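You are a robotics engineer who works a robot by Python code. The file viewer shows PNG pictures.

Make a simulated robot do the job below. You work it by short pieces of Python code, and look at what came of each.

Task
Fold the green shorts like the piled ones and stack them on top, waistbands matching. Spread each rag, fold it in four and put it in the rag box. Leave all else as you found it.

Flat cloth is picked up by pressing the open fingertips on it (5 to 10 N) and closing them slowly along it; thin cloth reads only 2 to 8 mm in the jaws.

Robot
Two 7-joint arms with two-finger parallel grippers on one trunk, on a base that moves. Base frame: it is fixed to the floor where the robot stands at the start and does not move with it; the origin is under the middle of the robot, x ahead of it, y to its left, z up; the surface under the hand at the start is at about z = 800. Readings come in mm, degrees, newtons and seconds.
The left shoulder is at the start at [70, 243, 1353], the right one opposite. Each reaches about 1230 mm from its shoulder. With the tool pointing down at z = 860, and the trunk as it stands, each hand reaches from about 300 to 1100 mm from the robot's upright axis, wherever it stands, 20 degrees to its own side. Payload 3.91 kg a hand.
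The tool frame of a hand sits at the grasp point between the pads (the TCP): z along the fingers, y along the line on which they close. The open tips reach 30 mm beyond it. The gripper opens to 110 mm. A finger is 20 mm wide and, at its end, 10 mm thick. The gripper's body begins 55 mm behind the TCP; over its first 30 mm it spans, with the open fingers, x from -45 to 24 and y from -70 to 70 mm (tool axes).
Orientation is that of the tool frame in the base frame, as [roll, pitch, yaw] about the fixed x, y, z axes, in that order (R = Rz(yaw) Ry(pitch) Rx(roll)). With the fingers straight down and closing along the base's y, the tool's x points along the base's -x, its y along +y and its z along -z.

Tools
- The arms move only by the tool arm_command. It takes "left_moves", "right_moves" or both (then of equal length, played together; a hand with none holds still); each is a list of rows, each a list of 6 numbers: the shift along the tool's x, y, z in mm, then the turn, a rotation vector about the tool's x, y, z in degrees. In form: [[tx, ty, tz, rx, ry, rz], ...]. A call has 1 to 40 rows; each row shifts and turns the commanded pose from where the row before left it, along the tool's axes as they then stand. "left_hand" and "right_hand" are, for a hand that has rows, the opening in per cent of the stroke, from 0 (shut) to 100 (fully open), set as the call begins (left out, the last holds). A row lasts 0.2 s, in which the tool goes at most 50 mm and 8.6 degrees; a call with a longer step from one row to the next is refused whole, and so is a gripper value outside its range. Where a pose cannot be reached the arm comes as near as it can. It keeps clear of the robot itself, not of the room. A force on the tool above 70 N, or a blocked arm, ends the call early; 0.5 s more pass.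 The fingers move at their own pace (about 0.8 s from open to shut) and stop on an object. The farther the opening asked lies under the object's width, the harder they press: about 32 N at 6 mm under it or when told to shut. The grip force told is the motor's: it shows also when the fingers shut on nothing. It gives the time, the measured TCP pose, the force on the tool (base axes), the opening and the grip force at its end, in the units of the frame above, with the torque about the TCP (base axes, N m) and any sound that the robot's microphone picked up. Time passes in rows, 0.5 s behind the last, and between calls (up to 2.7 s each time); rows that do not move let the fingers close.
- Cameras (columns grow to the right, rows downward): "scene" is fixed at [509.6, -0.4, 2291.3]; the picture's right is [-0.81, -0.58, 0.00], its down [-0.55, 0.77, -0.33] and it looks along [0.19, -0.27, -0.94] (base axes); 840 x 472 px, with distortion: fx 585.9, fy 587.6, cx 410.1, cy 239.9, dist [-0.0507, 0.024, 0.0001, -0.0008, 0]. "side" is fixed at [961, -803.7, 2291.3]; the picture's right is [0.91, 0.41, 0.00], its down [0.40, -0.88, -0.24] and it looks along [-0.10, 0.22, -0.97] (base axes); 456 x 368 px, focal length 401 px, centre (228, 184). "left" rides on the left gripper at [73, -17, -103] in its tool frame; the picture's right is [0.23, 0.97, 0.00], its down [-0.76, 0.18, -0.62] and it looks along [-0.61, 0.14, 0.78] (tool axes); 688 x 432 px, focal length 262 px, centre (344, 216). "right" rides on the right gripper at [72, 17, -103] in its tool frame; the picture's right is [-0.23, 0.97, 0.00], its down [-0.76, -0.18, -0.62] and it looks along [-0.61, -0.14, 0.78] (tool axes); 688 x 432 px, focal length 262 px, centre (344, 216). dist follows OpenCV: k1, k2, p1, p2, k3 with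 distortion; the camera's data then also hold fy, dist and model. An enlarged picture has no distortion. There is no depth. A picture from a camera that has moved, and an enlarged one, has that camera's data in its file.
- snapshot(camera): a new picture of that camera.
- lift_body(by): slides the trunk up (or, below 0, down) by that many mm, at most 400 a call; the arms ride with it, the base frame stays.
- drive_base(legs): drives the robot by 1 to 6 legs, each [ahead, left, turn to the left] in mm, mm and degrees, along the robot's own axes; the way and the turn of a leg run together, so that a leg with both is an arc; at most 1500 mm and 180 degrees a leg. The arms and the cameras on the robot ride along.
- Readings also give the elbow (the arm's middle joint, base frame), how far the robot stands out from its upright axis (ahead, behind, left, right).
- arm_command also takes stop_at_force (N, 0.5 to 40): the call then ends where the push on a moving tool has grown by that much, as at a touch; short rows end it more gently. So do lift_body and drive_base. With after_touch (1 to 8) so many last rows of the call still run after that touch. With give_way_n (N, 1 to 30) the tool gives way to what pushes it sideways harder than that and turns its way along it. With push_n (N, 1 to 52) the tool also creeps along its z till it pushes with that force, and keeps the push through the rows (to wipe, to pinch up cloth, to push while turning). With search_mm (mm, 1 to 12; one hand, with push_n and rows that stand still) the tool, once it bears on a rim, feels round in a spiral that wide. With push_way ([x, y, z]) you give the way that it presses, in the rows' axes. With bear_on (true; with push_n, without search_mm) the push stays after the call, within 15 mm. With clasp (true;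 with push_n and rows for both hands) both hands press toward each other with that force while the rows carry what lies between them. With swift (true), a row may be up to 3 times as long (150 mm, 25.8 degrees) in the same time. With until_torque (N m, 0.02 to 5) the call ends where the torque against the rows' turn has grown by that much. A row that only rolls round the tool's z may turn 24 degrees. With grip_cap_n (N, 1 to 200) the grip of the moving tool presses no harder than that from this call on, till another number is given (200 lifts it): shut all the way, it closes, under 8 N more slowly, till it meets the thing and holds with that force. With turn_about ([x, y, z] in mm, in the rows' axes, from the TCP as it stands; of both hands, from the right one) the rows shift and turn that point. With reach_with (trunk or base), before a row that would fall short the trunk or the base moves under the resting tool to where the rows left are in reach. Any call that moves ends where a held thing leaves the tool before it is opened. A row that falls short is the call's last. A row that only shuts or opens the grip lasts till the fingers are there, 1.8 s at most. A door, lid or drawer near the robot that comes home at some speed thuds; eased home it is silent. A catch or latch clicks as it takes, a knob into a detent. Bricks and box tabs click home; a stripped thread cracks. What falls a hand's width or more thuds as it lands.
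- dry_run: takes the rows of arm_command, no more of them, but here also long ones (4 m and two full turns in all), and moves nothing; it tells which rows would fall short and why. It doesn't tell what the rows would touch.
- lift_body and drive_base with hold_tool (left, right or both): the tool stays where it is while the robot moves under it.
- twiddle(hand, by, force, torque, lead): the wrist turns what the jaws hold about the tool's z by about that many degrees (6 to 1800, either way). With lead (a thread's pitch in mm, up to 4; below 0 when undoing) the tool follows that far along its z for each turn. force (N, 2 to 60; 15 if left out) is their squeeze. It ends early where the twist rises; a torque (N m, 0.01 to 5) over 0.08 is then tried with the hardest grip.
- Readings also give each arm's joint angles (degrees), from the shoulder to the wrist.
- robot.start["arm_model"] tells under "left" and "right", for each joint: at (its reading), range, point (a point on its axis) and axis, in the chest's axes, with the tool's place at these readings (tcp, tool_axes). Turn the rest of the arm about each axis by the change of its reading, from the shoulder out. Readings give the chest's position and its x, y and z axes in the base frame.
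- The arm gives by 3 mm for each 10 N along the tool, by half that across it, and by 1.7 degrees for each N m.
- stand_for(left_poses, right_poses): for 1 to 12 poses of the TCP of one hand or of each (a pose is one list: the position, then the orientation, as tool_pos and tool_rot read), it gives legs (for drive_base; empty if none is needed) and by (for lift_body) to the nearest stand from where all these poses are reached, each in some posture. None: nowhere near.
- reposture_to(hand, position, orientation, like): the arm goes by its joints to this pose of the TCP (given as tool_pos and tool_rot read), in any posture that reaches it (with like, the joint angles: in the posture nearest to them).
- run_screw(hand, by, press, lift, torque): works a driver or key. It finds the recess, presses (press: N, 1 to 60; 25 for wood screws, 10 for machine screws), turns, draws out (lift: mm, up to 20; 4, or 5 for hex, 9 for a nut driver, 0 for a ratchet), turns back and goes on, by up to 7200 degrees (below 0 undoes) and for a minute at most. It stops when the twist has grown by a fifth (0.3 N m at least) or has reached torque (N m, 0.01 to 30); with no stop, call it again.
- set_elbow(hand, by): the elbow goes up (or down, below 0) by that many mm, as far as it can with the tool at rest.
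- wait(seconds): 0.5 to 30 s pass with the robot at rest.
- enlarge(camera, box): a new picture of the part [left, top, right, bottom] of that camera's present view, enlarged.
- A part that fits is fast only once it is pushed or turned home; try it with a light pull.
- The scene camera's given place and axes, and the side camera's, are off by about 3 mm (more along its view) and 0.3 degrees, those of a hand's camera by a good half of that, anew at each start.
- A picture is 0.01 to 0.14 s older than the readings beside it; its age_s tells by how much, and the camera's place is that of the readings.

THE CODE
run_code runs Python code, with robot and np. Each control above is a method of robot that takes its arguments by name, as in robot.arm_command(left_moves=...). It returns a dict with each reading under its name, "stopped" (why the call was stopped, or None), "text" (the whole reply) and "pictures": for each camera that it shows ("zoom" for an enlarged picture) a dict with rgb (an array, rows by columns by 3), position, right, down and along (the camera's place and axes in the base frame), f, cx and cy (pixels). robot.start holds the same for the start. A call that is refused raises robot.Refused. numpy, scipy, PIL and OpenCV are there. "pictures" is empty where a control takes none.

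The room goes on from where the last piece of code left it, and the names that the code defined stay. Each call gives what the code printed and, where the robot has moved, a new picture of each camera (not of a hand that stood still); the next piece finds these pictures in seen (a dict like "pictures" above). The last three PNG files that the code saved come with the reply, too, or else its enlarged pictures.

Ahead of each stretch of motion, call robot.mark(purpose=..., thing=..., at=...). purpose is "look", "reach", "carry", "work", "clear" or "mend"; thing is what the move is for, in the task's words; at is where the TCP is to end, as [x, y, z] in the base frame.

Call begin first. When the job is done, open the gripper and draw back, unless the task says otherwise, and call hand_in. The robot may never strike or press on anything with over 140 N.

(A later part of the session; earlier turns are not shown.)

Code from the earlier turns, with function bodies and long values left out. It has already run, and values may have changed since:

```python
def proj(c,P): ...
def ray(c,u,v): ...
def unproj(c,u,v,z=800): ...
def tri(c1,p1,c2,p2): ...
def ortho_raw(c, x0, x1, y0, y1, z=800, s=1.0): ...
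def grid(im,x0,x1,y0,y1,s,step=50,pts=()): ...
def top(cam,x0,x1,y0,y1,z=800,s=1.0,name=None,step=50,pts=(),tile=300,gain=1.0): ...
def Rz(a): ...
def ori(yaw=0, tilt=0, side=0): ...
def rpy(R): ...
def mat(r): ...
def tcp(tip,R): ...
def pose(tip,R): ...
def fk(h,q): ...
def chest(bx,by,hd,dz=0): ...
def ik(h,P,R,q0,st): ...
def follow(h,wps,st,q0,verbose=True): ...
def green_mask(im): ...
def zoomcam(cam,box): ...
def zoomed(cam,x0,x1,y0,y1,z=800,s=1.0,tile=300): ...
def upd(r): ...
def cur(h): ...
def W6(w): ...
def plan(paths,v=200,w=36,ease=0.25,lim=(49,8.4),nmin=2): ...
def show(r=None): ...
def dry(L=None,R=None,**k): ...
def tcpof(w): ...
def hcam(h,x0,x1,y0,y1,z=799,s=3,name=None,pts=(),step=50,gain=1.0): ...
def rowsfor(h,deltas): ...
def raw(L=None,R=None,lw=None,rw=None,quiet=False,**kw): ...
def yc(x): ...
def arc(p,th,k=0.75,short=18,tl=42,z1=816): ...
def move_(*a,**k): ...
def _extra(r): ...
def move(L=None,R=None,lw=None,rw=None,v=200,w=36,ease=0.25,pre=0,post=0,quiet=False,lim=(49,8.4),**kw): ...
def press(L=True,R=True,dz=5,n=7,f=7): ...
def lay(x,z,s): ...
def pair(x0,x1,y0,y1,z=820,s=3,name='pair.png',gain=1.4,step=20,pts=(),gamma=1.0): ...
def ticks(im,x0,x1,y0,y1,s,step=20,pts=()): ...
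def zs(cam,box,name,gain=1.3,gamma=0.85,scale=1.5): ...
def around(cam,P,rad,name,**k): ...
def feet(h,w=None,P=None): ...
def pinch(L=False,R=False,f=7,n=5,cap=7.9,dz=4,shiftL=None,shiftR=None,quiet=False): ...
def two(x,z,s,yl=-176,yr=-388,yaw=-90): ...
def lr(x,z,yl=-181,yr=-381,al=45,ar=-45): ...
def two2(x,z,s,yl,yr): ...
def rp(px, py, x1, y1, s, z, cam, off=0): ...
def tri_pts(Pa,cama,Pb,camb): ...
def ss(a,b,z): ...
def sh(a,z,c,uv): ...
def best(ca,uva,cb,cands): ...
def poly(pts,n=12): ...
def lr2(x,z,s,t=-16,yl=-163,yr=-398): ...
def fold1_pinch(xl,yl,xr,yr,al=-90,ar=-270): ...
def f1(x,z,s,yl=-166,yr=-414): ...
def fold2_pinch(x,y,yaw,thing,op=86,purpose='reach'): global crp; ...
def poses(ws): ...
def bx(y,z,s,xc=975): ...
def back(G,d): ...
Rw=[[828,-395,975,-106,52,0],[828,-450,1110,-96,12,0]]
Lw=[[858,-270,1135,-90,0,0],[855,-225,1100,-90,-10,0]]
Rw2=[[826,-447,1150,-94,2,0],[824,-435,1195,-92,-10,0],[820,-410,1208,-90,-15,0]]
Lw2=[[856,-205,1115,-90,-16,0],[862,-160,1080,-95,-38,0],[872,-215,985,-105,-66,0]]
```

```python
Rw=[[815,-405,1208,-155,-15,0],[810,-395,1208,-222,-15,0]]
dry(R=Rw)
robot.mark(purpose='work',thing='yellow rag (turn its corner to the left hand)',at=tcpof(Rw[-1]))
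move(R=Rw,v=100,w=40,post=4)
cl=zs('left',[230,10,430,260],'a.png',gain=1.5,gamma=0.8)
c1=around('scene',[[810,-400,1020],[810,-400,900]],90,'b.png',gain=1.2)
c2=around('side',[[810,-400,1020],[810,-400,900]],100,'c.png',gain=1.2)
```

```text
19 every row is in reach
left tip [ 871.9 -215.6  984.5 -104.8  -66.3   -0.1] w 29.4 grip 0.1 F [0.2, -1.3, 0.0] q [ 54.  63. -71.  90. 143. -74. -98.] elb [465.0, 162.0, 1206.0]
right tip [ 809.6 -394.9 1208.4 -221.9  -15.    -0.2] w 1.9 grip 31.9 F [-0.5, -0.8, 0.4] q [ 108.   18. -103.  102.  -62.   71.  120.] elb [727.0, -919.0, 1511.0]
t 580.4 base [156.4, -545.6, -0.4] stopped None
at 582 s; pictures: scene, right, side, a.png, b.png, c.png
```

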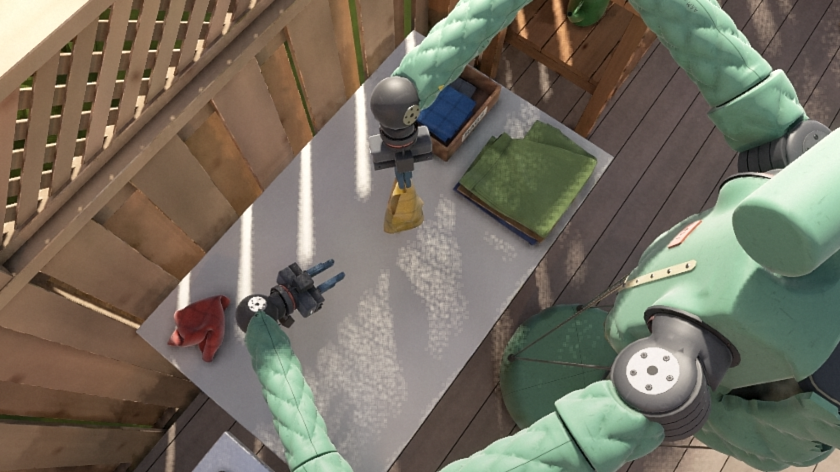

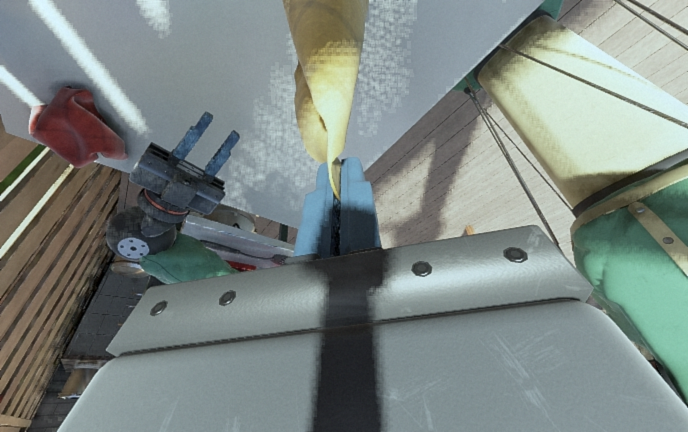

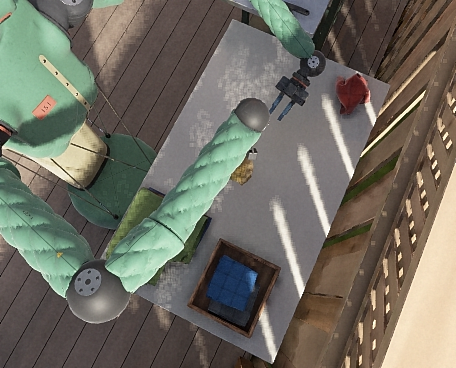

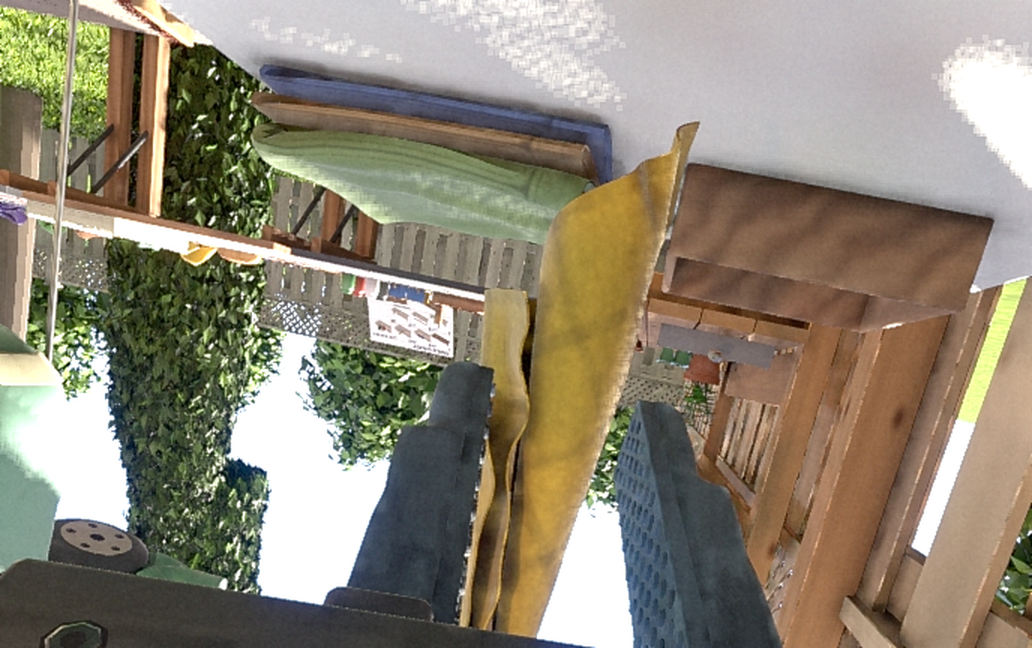

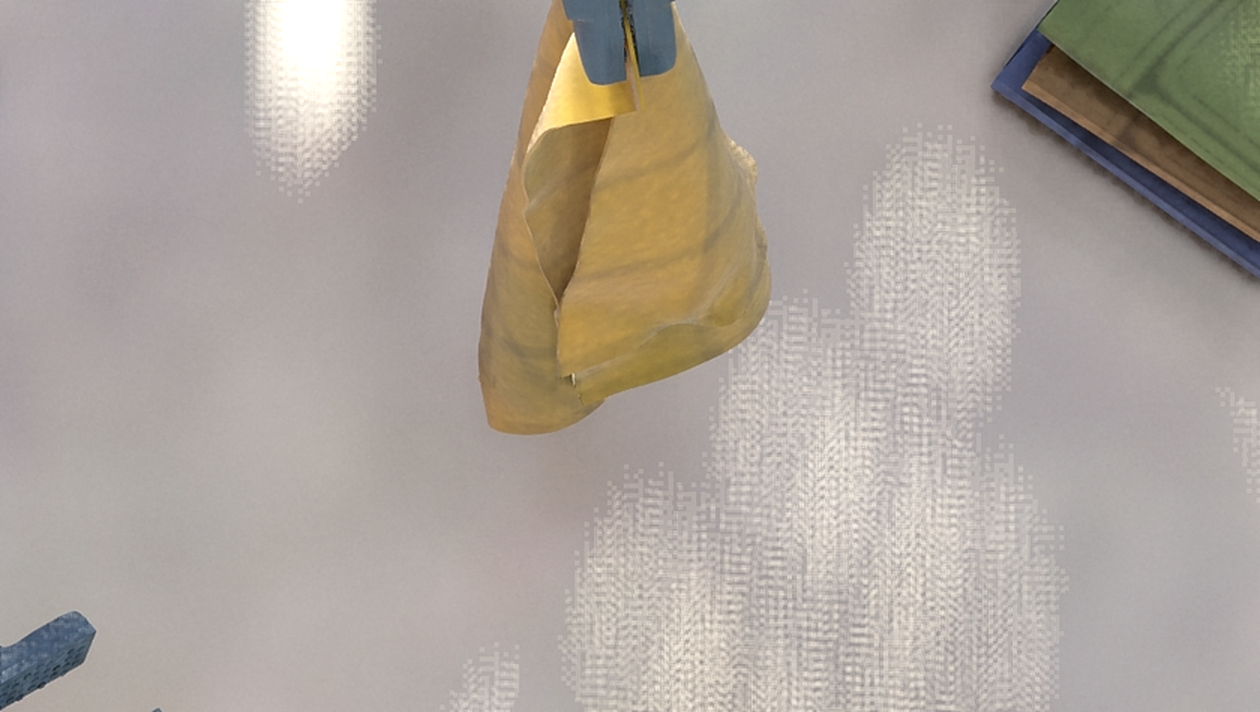

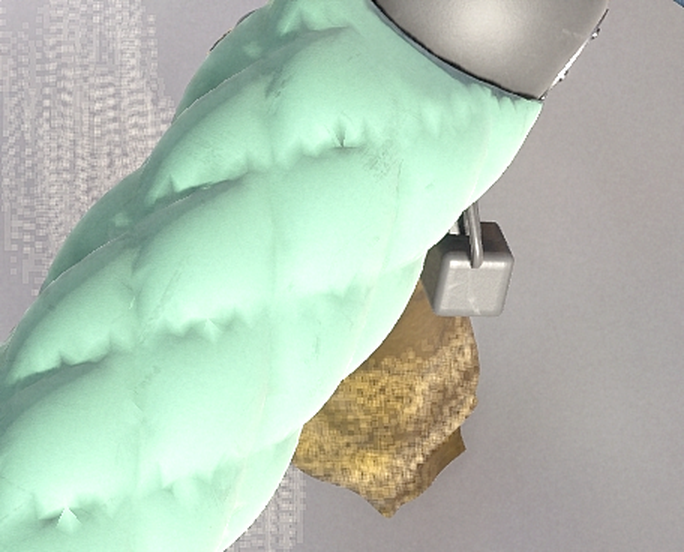

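```python
print(tri(cl,(486,290),c1,(583,403)))
P0=tri(cl,(486,290),c1,(583,403))[0]
cl2=around('left',[P0+[0,0,15]],45,'a.png',gain=1.5,gamma=0.8)
c12=around('scene',[P0],40,'b.png',gain=1.3)
print(proj(cl2,P0)[0],proj(c12,P0)[0])
```

```text
(array([ 813.52, -380.75,  949.63]), np.float64(17.3523238652694))
[540.94 219.05] [659.34 392.85]
at 582 s; pictures: a.png, b.png
```

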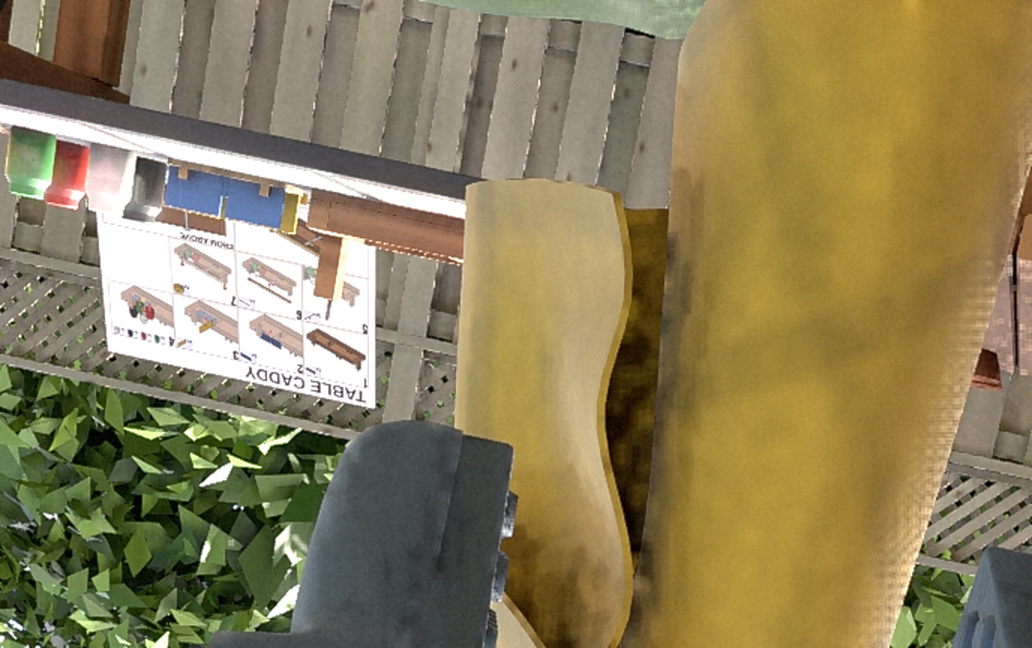

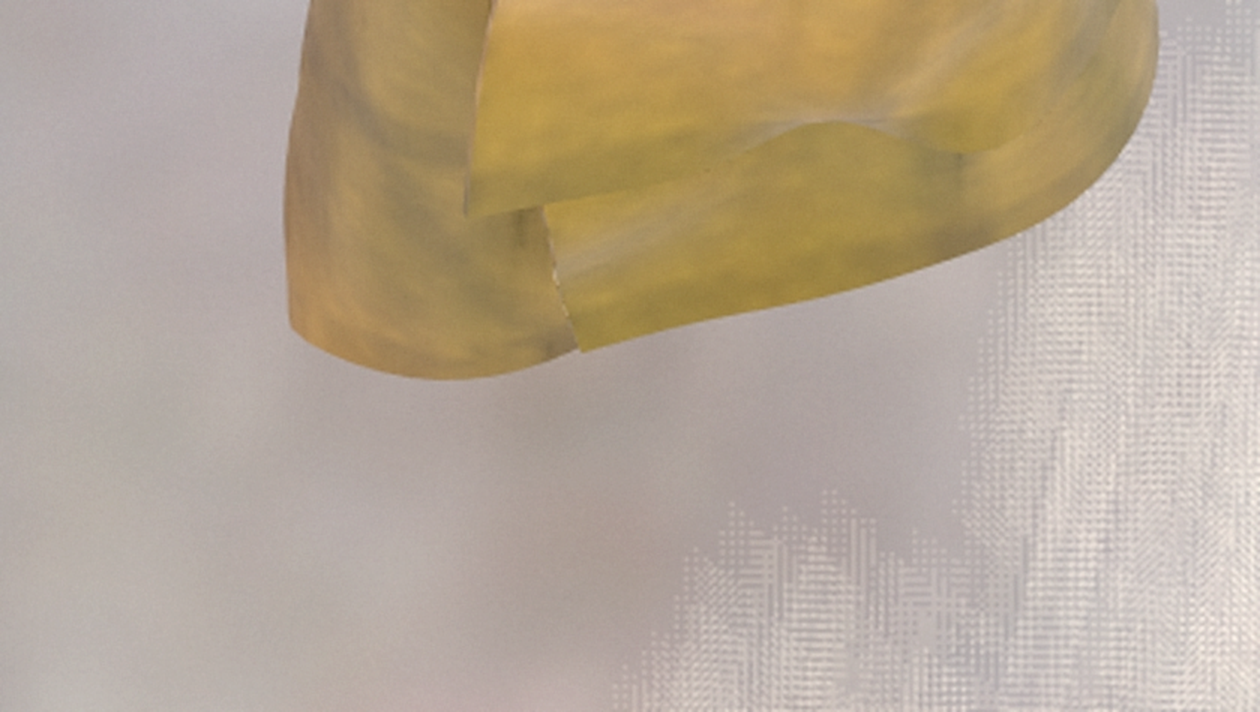

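```python
print('corner',tri(cl2,(620,192),c12,(583,351)))
lh=poly([(583,351),(700,322),(850,290),(1020,235),(1110,165),(1155,70),(1158,10)])
for q in [(580,182),(540,178),(500,180),(467,185)]: print(q,best(cl2,q,c12,lh))
print('hem',tri(cl2,(632,560),c12,(468,215)), tri(cl2,(632,260),c12,(560,290)), tri(cl2,(603,410),c12,(545,208)))
fold=poly([(583,351),(520,372),(440,380),(350,362),(292,328),(285,200),(310,0)])
for q in [(682,50),(670,200),(655,450),(635,600)]: print(q,best(cl2,q,c12,fold))
print(cl2['position'],cur('left'))
```

```text
corner (array([ 824.18, -381.08,  944.21]), np.float64(1.0290751238044429))
(580, 182) (array([ 814.6, -394.4,  942.6]), 0.3, (np.float64(725.0), np.float64(317.0)))
(540, 178) (array([ 794.3, -450.8,  938.4]), 0.1, (np.float64(1156.0), np.float64(50.0)))
(500, 180) (array([ 797. , -416.4,  942.8]), 0.0, (np.float64(963.0), np.float64(253.0)))
(467, 185) (array([ 791.7, -421. ,  944.4]), 2.0, (np.float64(1020.0), np.float64(235.0)))
hem (array([ 835.06, -373.81,  991.34]), np.float64(3.3146086576737526)) (array([ 827.92, -382.88,  952.7 ]), np.float64(2.420743972640976)) (array([ 828.92, -383.49,  973.59]), np.float64(4.715222533093992))
(682, 50) (array([ 828.3, -386.5,  924.2]), 2.1, (np.float64(583.0), np.float64(351.0)))
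(670, 200) (array([ 832.7, -371.3,  944.6]), 0.2, (np.float64(473.0), np.float64(377.0)))
(655, 450) (array([ 840. , -356. ,  976.3]), 0.3, (np.float64(331.0), np.float64(351.0)))
(635, 600) (array([ 841.9, -352.5,  995.3]), 0.3, (np.float64(291.0), np.float64(307.0)))
[893.9 -64.8 971.8] [ 871.93 -215.57  984.54 -104.8   -66.3    -0.1 ]
at 582 s; pictures: none, as the robot has not moved
```

```python
co=around('scene',[[820,-400,1050],[820,-400,900]],110,'a.png',gain=1.2)
print('old corner',unproj(co,720,315,944).round(0),unproj(co,695,313,944).round(0))
for z in (915,950,990): print('old lobe',z,unproj(co,770,535,z).round(0),unproj(co,467,455,z).round(0))
print('old bottom',unproj(co,697,620,830).round(0))
cs=around('scene',[[815,-395,1190],[815,-395,940]],45,'a.png',gain=1.3)
cr=zs('right',[260,0,400,200],'b.png',gain=1.0,gamma=1.0)
cl3=zs('left',[270,100,370,260],'c.png',gain=1.5,gamma=0.8)
```

```text
old corner [ 815. -448.  944.] [ 824. -443.  944.]
old lobe 915 [ 748. -391.  915.] [ 870. -346.  915.]
old lobe 950 [ 742. -381.  950.] [ 861. -337.  950.]
old lobe 990 [ 735. -370.  990.] [ 851. -327.  990.]
old bottom [ 766. -364.  830.]
at 582 s; pictures: a.png, b.png, c.png
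```

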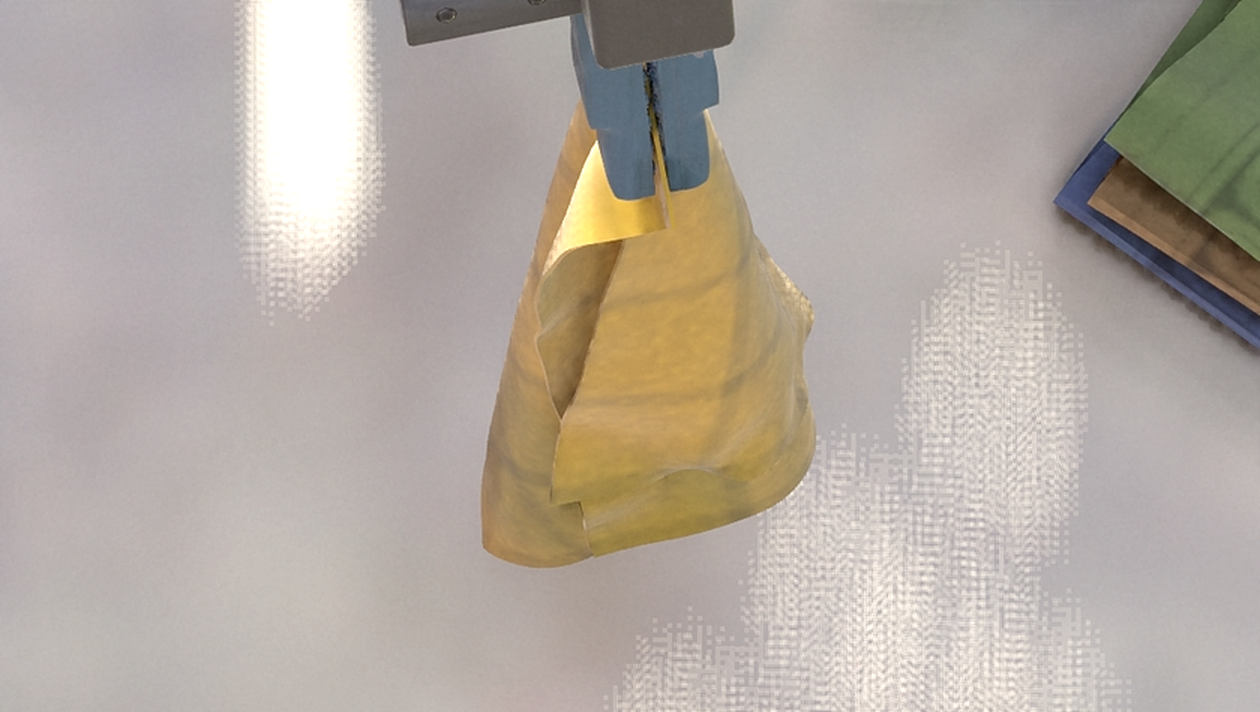

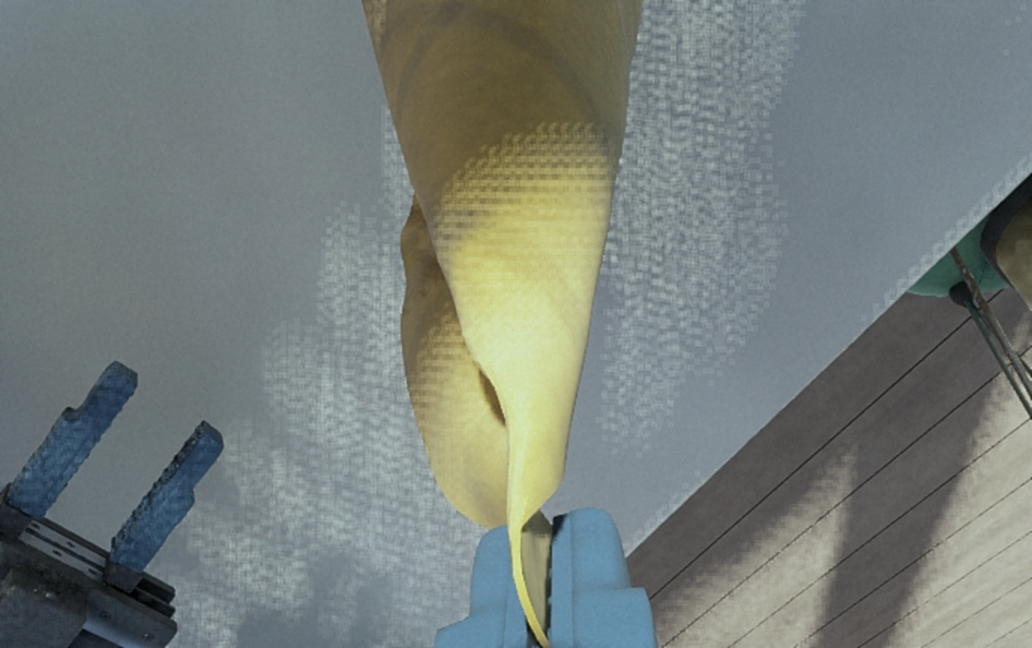

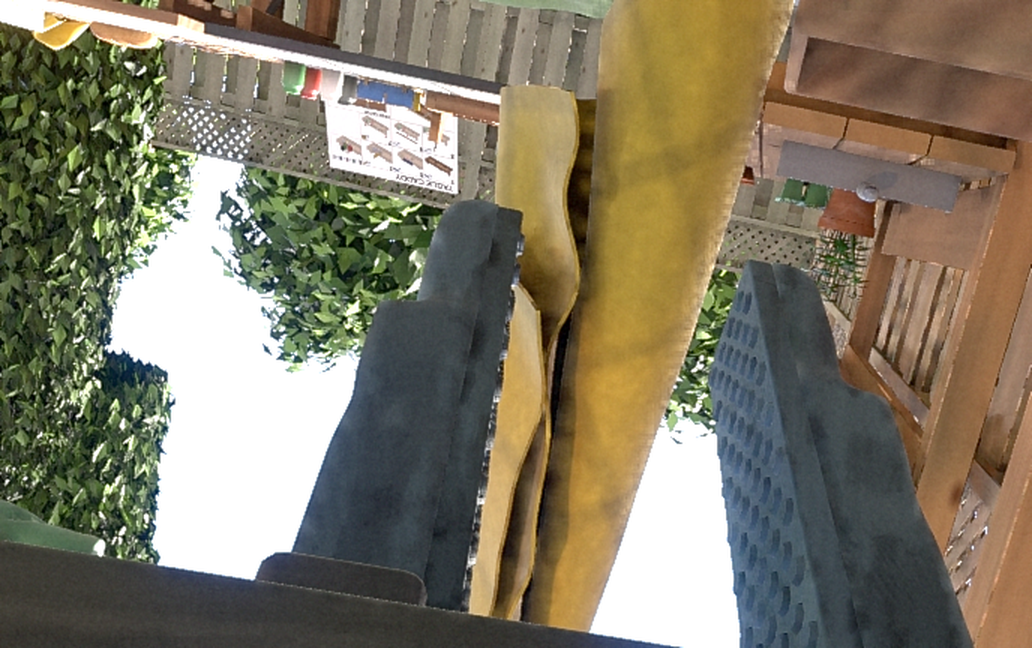

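```python
Po,e=tri(cl3,(540,310),cs,(552,503)); print('outer corner',Po,e)
cl4=around('left',[Po],32,'a.png',gain=1.5,gamma=0.8)
cs4=around('scene',[Po],36,'b.png',gain=1.3)
print(proj(cl4,Po)[0],proj(cs4,Po)[0])
```

```text
outer corner [ 829.19 -369.43 1006.47] 1.0513052035561798
[519.84 333.37] [657.72 400.85]
at 582 s; pictures: a.png, b.png
```

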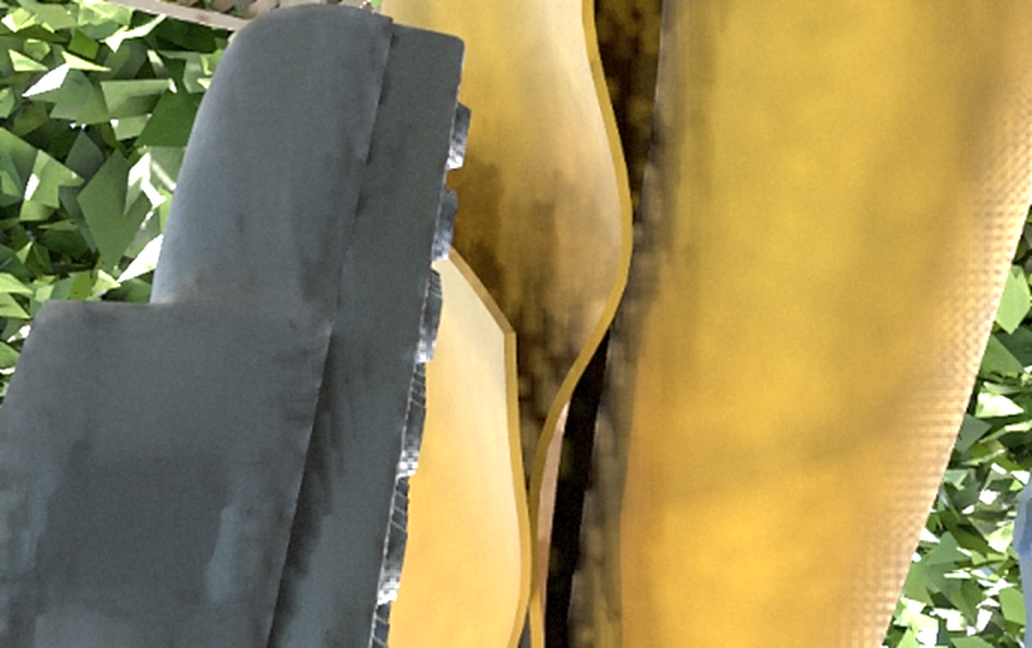

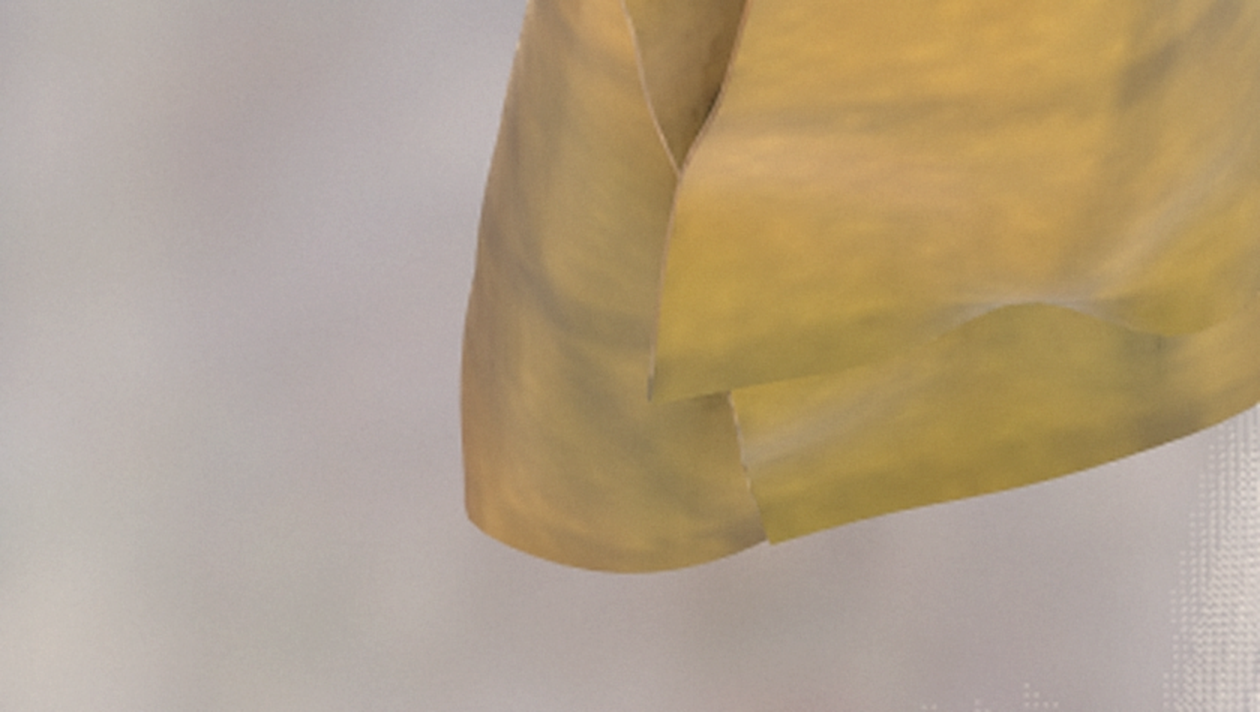

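```python
cl5=zs('left',[305,190,365,258],'a.png',gain=1.4,gamma=0.8)
cs5=around('scene',[[826,-380,1140],[826,-375,1010]],22,'b.png',gain=1.3)
oh=poly([(552,503),(556,455),(566,415),(585,365),(600,310),(622,240)])
for q in [(542,345),(543,385),(538,418),(518,465),(505,530),(495,600)]: print('outer',q,best(cl3,q,cs,oh))
ih=poly([(575,450),(562,420),(545,375),(535,335),(538,300),(550,265),(590,245)])
for q in [(547,400),(546,450),(540,500),(532,560),(518,605)]: print('inner',q,best(cl3,q,cs,ih))
lh=poly([(652,400),(735,392),(850,372),(940,335),(1030,302),(1110,318),(1180,335)])
for q in [(495,305),(475,280),(452,250)]: print('outer lower hem',q,best(cl4,q,cs4,lh))
```

```text
outer (542, 345) (array([ 830.5, -371.9, 1016.5]), 0.4, (np.float64(554.0), np.float64(483.0)))
outer (543, 385) (array([ 832.4, -377.2, 1029.2]), 0.2, (np.float64(558.0), np.float64(448.0)))
outer (538, 418) (array([ 832.2, -379.6, 1040. ]), 0.2, (np.float64(563.0), np.float64(428.0)))
outer (518, 465) (array([ 829.4, -377.6, 1055.5]), 0.1, (np.float64(565.0), np.float64(418.0)))
outer (505, 530) (array([ 827.8, -384.6, 1079.5]), 0.0, (np.float64(583.0), np.float64(369.0)))
outer (495, 600) (array([ 827.3, -393.6, 1107.5]), 0.2, (np.float64(602.0), np.float64(304.0)))
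inner (547, 400) (array([ 833.7, -382.1, 1034.4]), 0.4, (np.float64(564.0), np.float64(425.0)))
inner (546, 450) (array([ 836.2, -381.8, 1049.8]), 0.2, (np.float64(555.0), np.float64(401.0)))
inner (540, 500) (array([ 837.8, -380.7, 1065.7]), 0.0, (np.float64(546.0), np.float64(379.0)))
inner (532, 560) (array([ 839.3, -380.4, 1085.7]), 0.5, (np.float64(538.0), np.float64(348.0)))
inner (518, 605) (array([ 837.8, -377.8, 1100.5]), 0.3, (np.float64(536.0), np.float64(338.0)))
outer lower hem (495, 305) (array([ 825.3, -373.9, 1004.8]), 0.1, (np.float64(714.0), np.float64(394.0)))
outer lower hem (475, 280) (array([ 821.9, -378. , 1003.3]), 0.1, (np.float64(764.0), np.float64(387.0)))
outer lower hem (452, 250) (array([ 817.5, -383.7, 1001.3]), 0.1, (np.float64(831.0), np.float64(375.0)))
at 582 s; pictures: a.png, b.png
```

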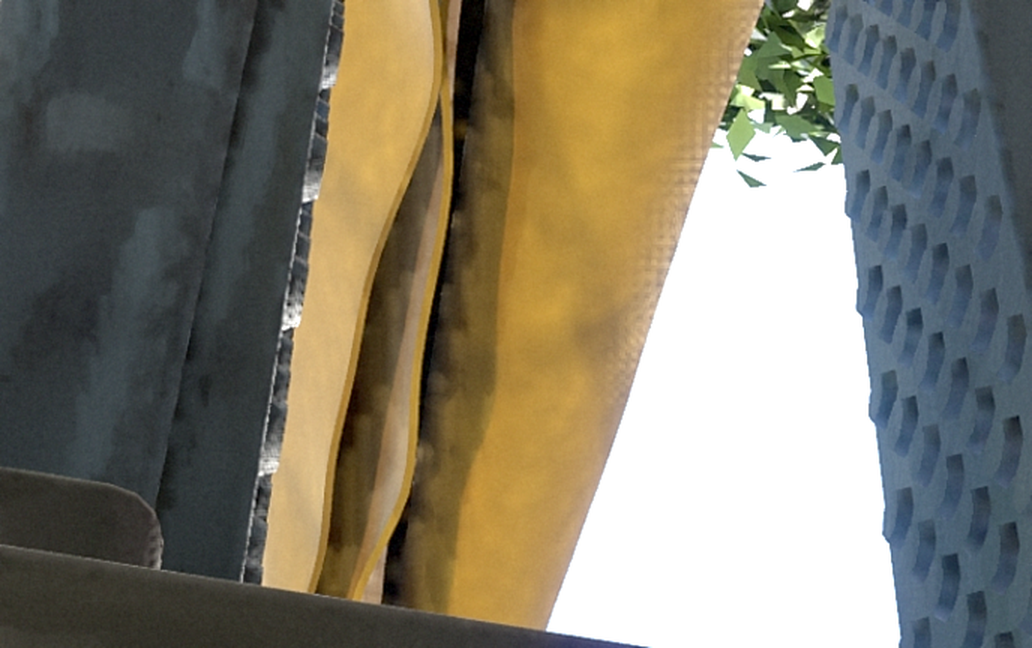

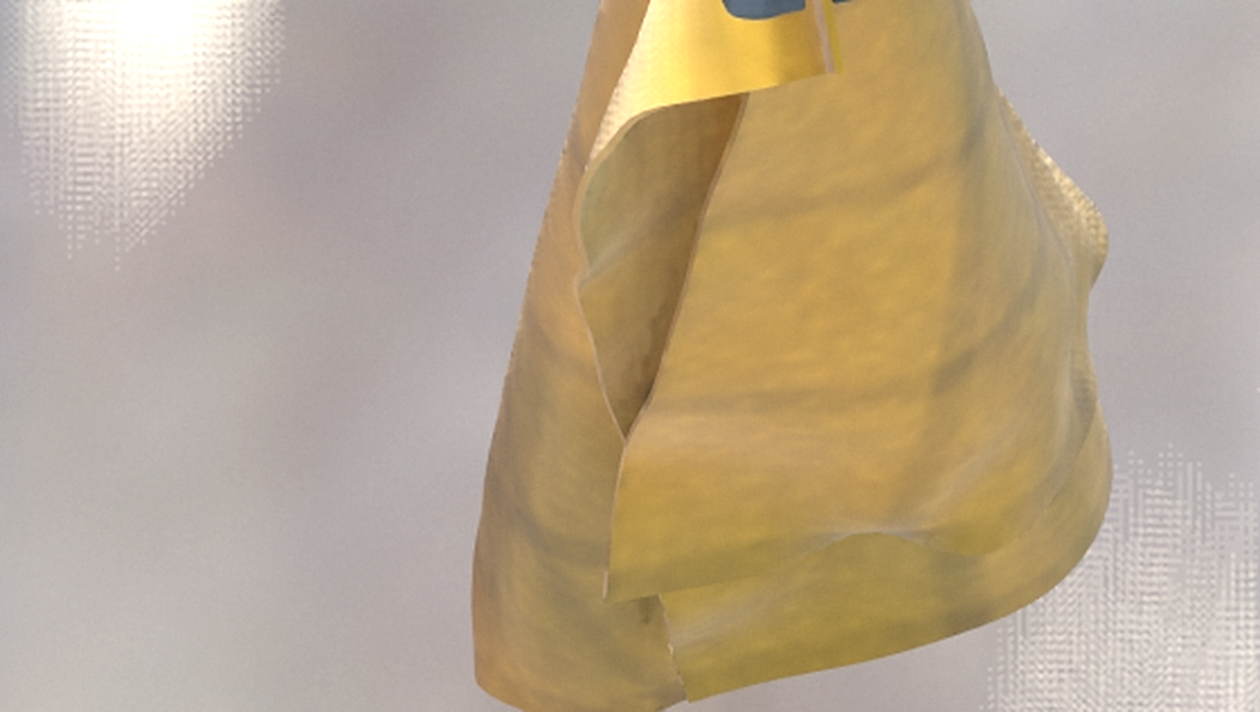

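```python
Lw=[[825,-305,1080,-90,-77,0],[813,-362,1102,-85,-80,0]]
rest=[[816.5,-402,1100,-85,-80,0],[812.5,-402,1070,-92,-80,0],[806.5,-398,1040,-98,-80,0],[802,-394,1014,-102,-80,0]]
dry(L=Lw+rest)
robot.mark(purpose='reach',thing='next corner of the yellow rag',at=tcpof(rest[-1]))
move(L=Lw,lw=27,v=150,post=1)
cl5=around('left',[[832,-385,1100],[829,-375,1050]],35,'a.png',gain=1.4,gamma=0.8)
cs5=around('scene',[[826,-380,1140],[826,-375,1010]],30,'b.png',gain=1.3)
```

```text
11 every row is in reach
left tip [ 812.1 -361.5 1102.8  -84.8  -80.     0.5] w 26.6 grip 0.0 F [-0.1, -1.3, 0.1] q [ 43.  67. -58. 116. 148. -40. -84.] elb [411.0, 182.1, 1192.0]
right tip [ 810.  -394.1 1208.2 -221.9  -15.    -0.2] w 1.9 grip 31.5 F [-0.8, -0.8, 0.7] q [ 108.   18. -103.  102.  -62.   72.  120.] elb [728.0, -917.0, 1510.0]
t 583.9 base [156.4, -545.6, -0.4] stopped None
at 585 s; pictures: scene, left, side, a.png, b.png
```

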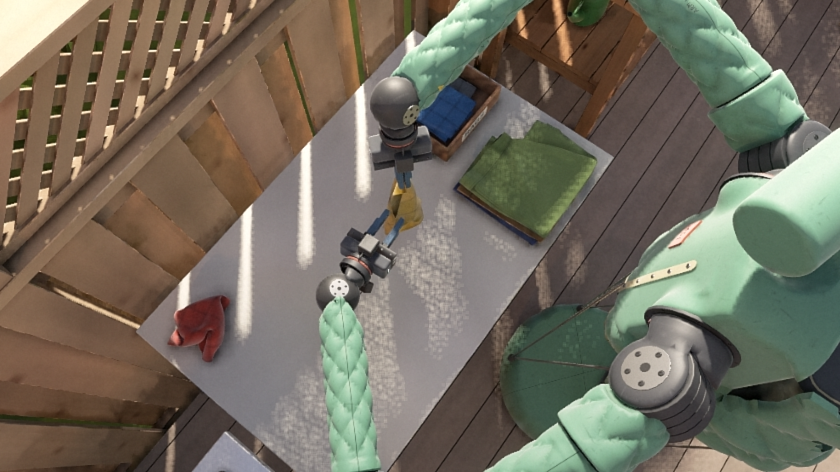

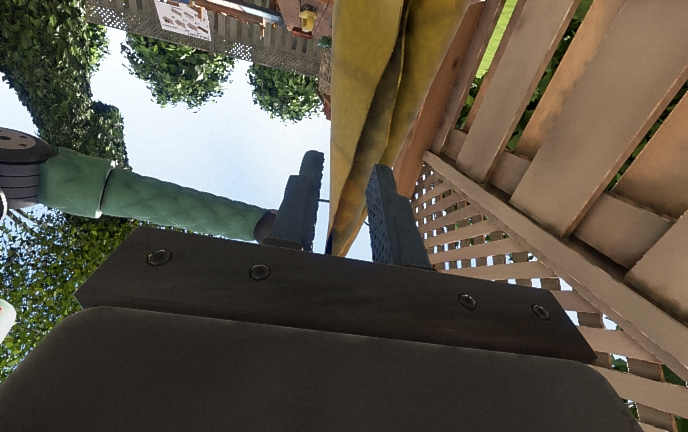

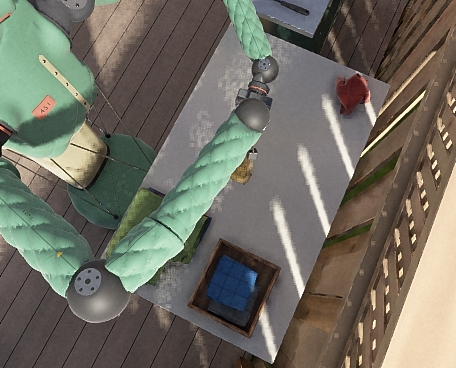

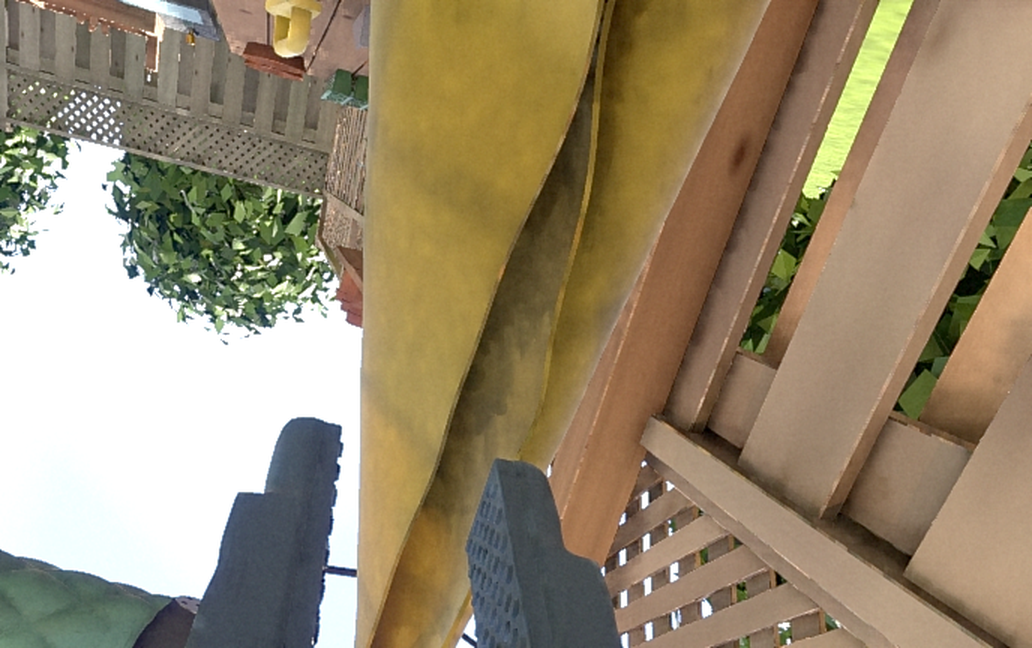

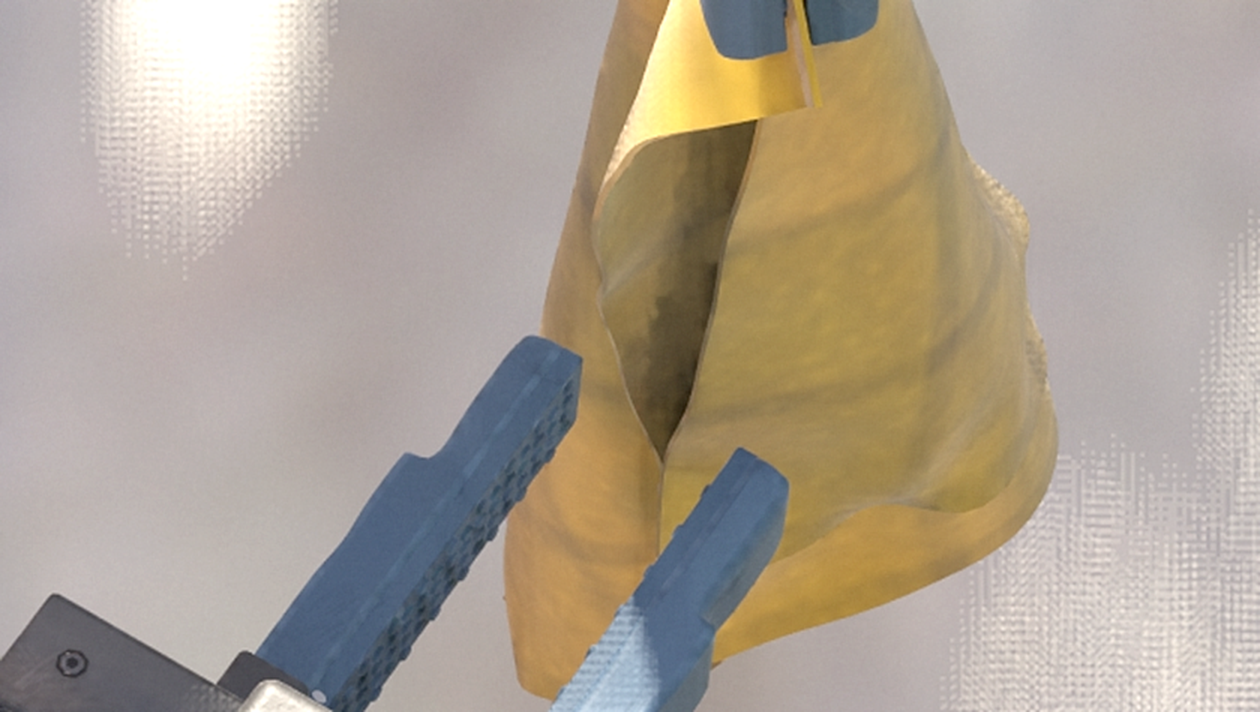

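```python
oh=poly([(662,462),(685,415),(705,345),(722,270),(735,205),(757,122)])
ih=poly([(662,462),(640,420),(615,365),(600,300),(596,240),(603,185),(630,150),(700,130)])
for q in [(585,85),(530,215),(490,315),(455,410),(425,500),(395,580),(372,640)]: print('outer',q,best(cl5,q,cs5,oh))
for q in [(595,130),(575,245),(550,350),(540,415),(522,452),(468,600)]: print('inner',q,best(cl5,q,cs5,ih))
# finger pad corners as seen
print('pad tip lower', tri(cl5,(497,460),cs5,(577,410)),'upper', tri(cl5,(467,548),cs5,(581,360)))
p=cur('left'); R_=ori(*p[3:]); print(p[:3]+R_[:,1]*13.3+R_[:,0]*10, p[:3]+R_[:,1]*13.3-R_[:,0]*10)
```

```text
outer (585, 85) (array([ 840.1, -412.6, 1027.3]), 0.1, (np.float64(716.0), np.float64(295.0)))
outer (530, 215) (array([ 834.4, -406.4, 1053. ]), 0.1, (np.float64(719.0), np.float64(282.0)))
outer (490, 315) (array([ 830.7, -403.2, 1074.1]), 0.1, (np.float64(724.0), np.float64(259.0)))
outer (455, 410) (array([ 828.2, -402.8, 1096. ]), 0.1, (np.float64(733.0), np.float64(216.0)))
outer (425, 500) (array([ 828. , -409.3, 1121.3]), 0.3, (np.float64(757.0), np.float64(122.0)))
outer (395, 580) (array([ 823.2, -402.1, 1141.4]), 1.6, (np.float64(757.0), np.float64(122.0)))
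outer (372, 640) (array([ 819.5, -396.7, 1156.8]), 2.4, (np.float64(757.0), np.float64(122.0)))
inner (595, 130) (array([ 836.1, -385. , 1037.2]), 0.0, (np.float64(636.0), np.float64(411.0)))
inner (575, 245) (array([ 838.1, -383.2, 1056.2]), 0.3, (np.float64(617.0), np.float64(370.0)))
inner (550, 350) (array([ 839.4, -382.7, 1075.8]), 0.2, (np.float64(605.0), np.float64(322.0)))
inner (540, 415) (array([ 848.9, -403.3, 1093.3]), 0.0, (np.float64(630.0), np.float64(150.0)))
inner (522, 452) (array([ 846.3, -400.4, 1102.1]), 0.1, (np.float64(630.0), np.float64(150.0)))
inner (468, 600) (array([ 837.6, -382.3, 1134.4]), 0.7, (np.float64(603.0), np.float64(185.0)))
pad tip lower (array([ 828.87, -362.31, 1094.52]), np.float64(0.26799779746340785)) upper (array([ 828.33, -363.57, 1113.73]), np.float64(0.08978682553555038))
[ 825.21 -358.72 1092.92] [ 825.53 -362.18 1112.62]
at 585 s; pictures: none, as the robot has not moved
```

```python
o3=poly([(540,310),(542,345),(543,385),(538,418),(518,465),(505,530),(495,600),(493,612)])
i3=poly([(578,290),(560,335),(548,375),(547,400),(546,450),(540,500),(532,560),(518,605)])
for q in [(600,20),(585,85),(530,215),(490,315),(455,410)]: print('outer',q,best(cl5,q,cl3,o3))
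for q in [(595,130),(575,245),(550,350),(540,415),(522,452)]: print('inner',q,best(cl5,q,cl3,i3))
for y in (-390,-395,-400):
    out=[]
    for q in [(490,315),(455,410),(425,500),(395,580)]:
        d=ray(cl5,*q); t=(y-cl5['position'][1])/d[1]; out.append((cl5['position']+t*d).round(1))
    print(y,out)
for y in (-378,-383):
    out=[]
    for q in [(550,350),(540,415),(522,452),(468,600)]:
        d=ray(cl5,*q); t=(y-cl5['position'][1])/d[1]; out.append((cl5['position']+t*d).round(1))
    print(y,out)
```

```text
outer (600, 20) (array([ 830. , -380. , 1022.7]), 0.2, (np.float64(542.0), np.float64(362.0)))
outer (585, 85) (array([ 831.2, -382.3, 1031.6]), 0.2, (np.float64(542.0), np.float64(390.0)))
outer (530, 215) (array([ 828.6, -385.2, 1053.3]), 0.2, (np.float64(523.0), np.float64(453.0)))
outer (490, 315) (array([ 826.9, -388.1, 1072.7]), 0.6, (np.float64(509.0), np.float64(508.0)))
outer (455, 410) (array([ 826.2, -395.3, 1093.9]), 1.0, (np.float64(501.0), np.float64(559.0)))
inner (595, 130) (array([ 834.6, -380.2, 1037.7]), 0.1, (np.float64(547.0), np.float64(412.0)))
inner (575, 245) (array([ 837.3, -380.3, 1056.1]), 0.0, (np.float64(544.0), np.float64(471.0)))
inner (550, 350) (array([ 838.5, -380. , 1075.4]), 0.0, (np.float64(536.0), np.float64(530.0)))
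inner (540, 415) (array([ 839.3, -376.1, 1087.7]), 0.4, (np.float64(528.0), np.float64(571.0)))
inner (522, 452) (array([ 838.5, -377.9, 1096.4]), 0.4, (np.float64(522.0), np.float64(594.0)))
-390 [array([ 827.2, -390. , 1072.7]), array([ 825.1, -390. , 1093.1]), array([ 823.6, -390. , 1114.6]), array([ 821.3, -390. , 1135.8])]
-395 [array([ 828.5, -395. , 1073.2]), array([ 826.3, -395. , 1094.3]), array([ 824.8, -395. , 1116.3]), array([ 822.4, -395. , 1138.2])]
-400 [array([ 829.8, -400. , 1073.7]), array([ 827.6, -400. , 1095.4]), array([ 826. , -400. , 1118.1]), array([ 823.5, -400. , 1140.6])]
-378 [array([ 837.8, -378. , 1075.2]), array([ 839.9, -378. , 1088. ]), array([ 838.5, -378. , 1096.2]), array([ 836.5, -378. , 1132.3])]
-383 [array([ 839.5, -383. , 1075.8]), array([ 841.7, -383. , 1089. ]), array([ 840.2, -383. , 1097.5]), array([ 838.2, -383. , 1134.8])]
at 585 s; pictures: none, as the robot has not moved
```

```python
move(L=[[816.3,-406,1102,-85,-80,0],[814,-406,1080,-90,-80,0],[810.5,-404,1058,-95,-80,0]],v=50,post=1)
cl5=zs('left',[290,20,440,230],'a.png',gain=1.4,gamma=0.8)
cs5=around('scene',[[826,-380,1140],[826,-375,1010]],30,'b.png',gain=1.3)
```

```text
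left tip [ 810.9 -404.2 1057.6  -94.6  -80.3   -0. ] w 26.6 grip 0.1 F [0.2, -1.6, -0.1] q [ 43.  59. -60. 111. 145. -48. -86.] elb [452.0, 147.0, 1150.0]
right tip [ 810.1 -394.6 1208.2 -222.   -15.    -0.2] w 1.9 grip 31.7 F [-0.3, -0.5, 0.8] q [ 108.   17. -103.  102.  -62.   72.  120.] elb [728.0, -917.0, 1510.0]
t 587.2 base [156.4, -545.6, -0.4] stopped None
at 588 s; pictures: scene, left, side, a.png, b.png
```

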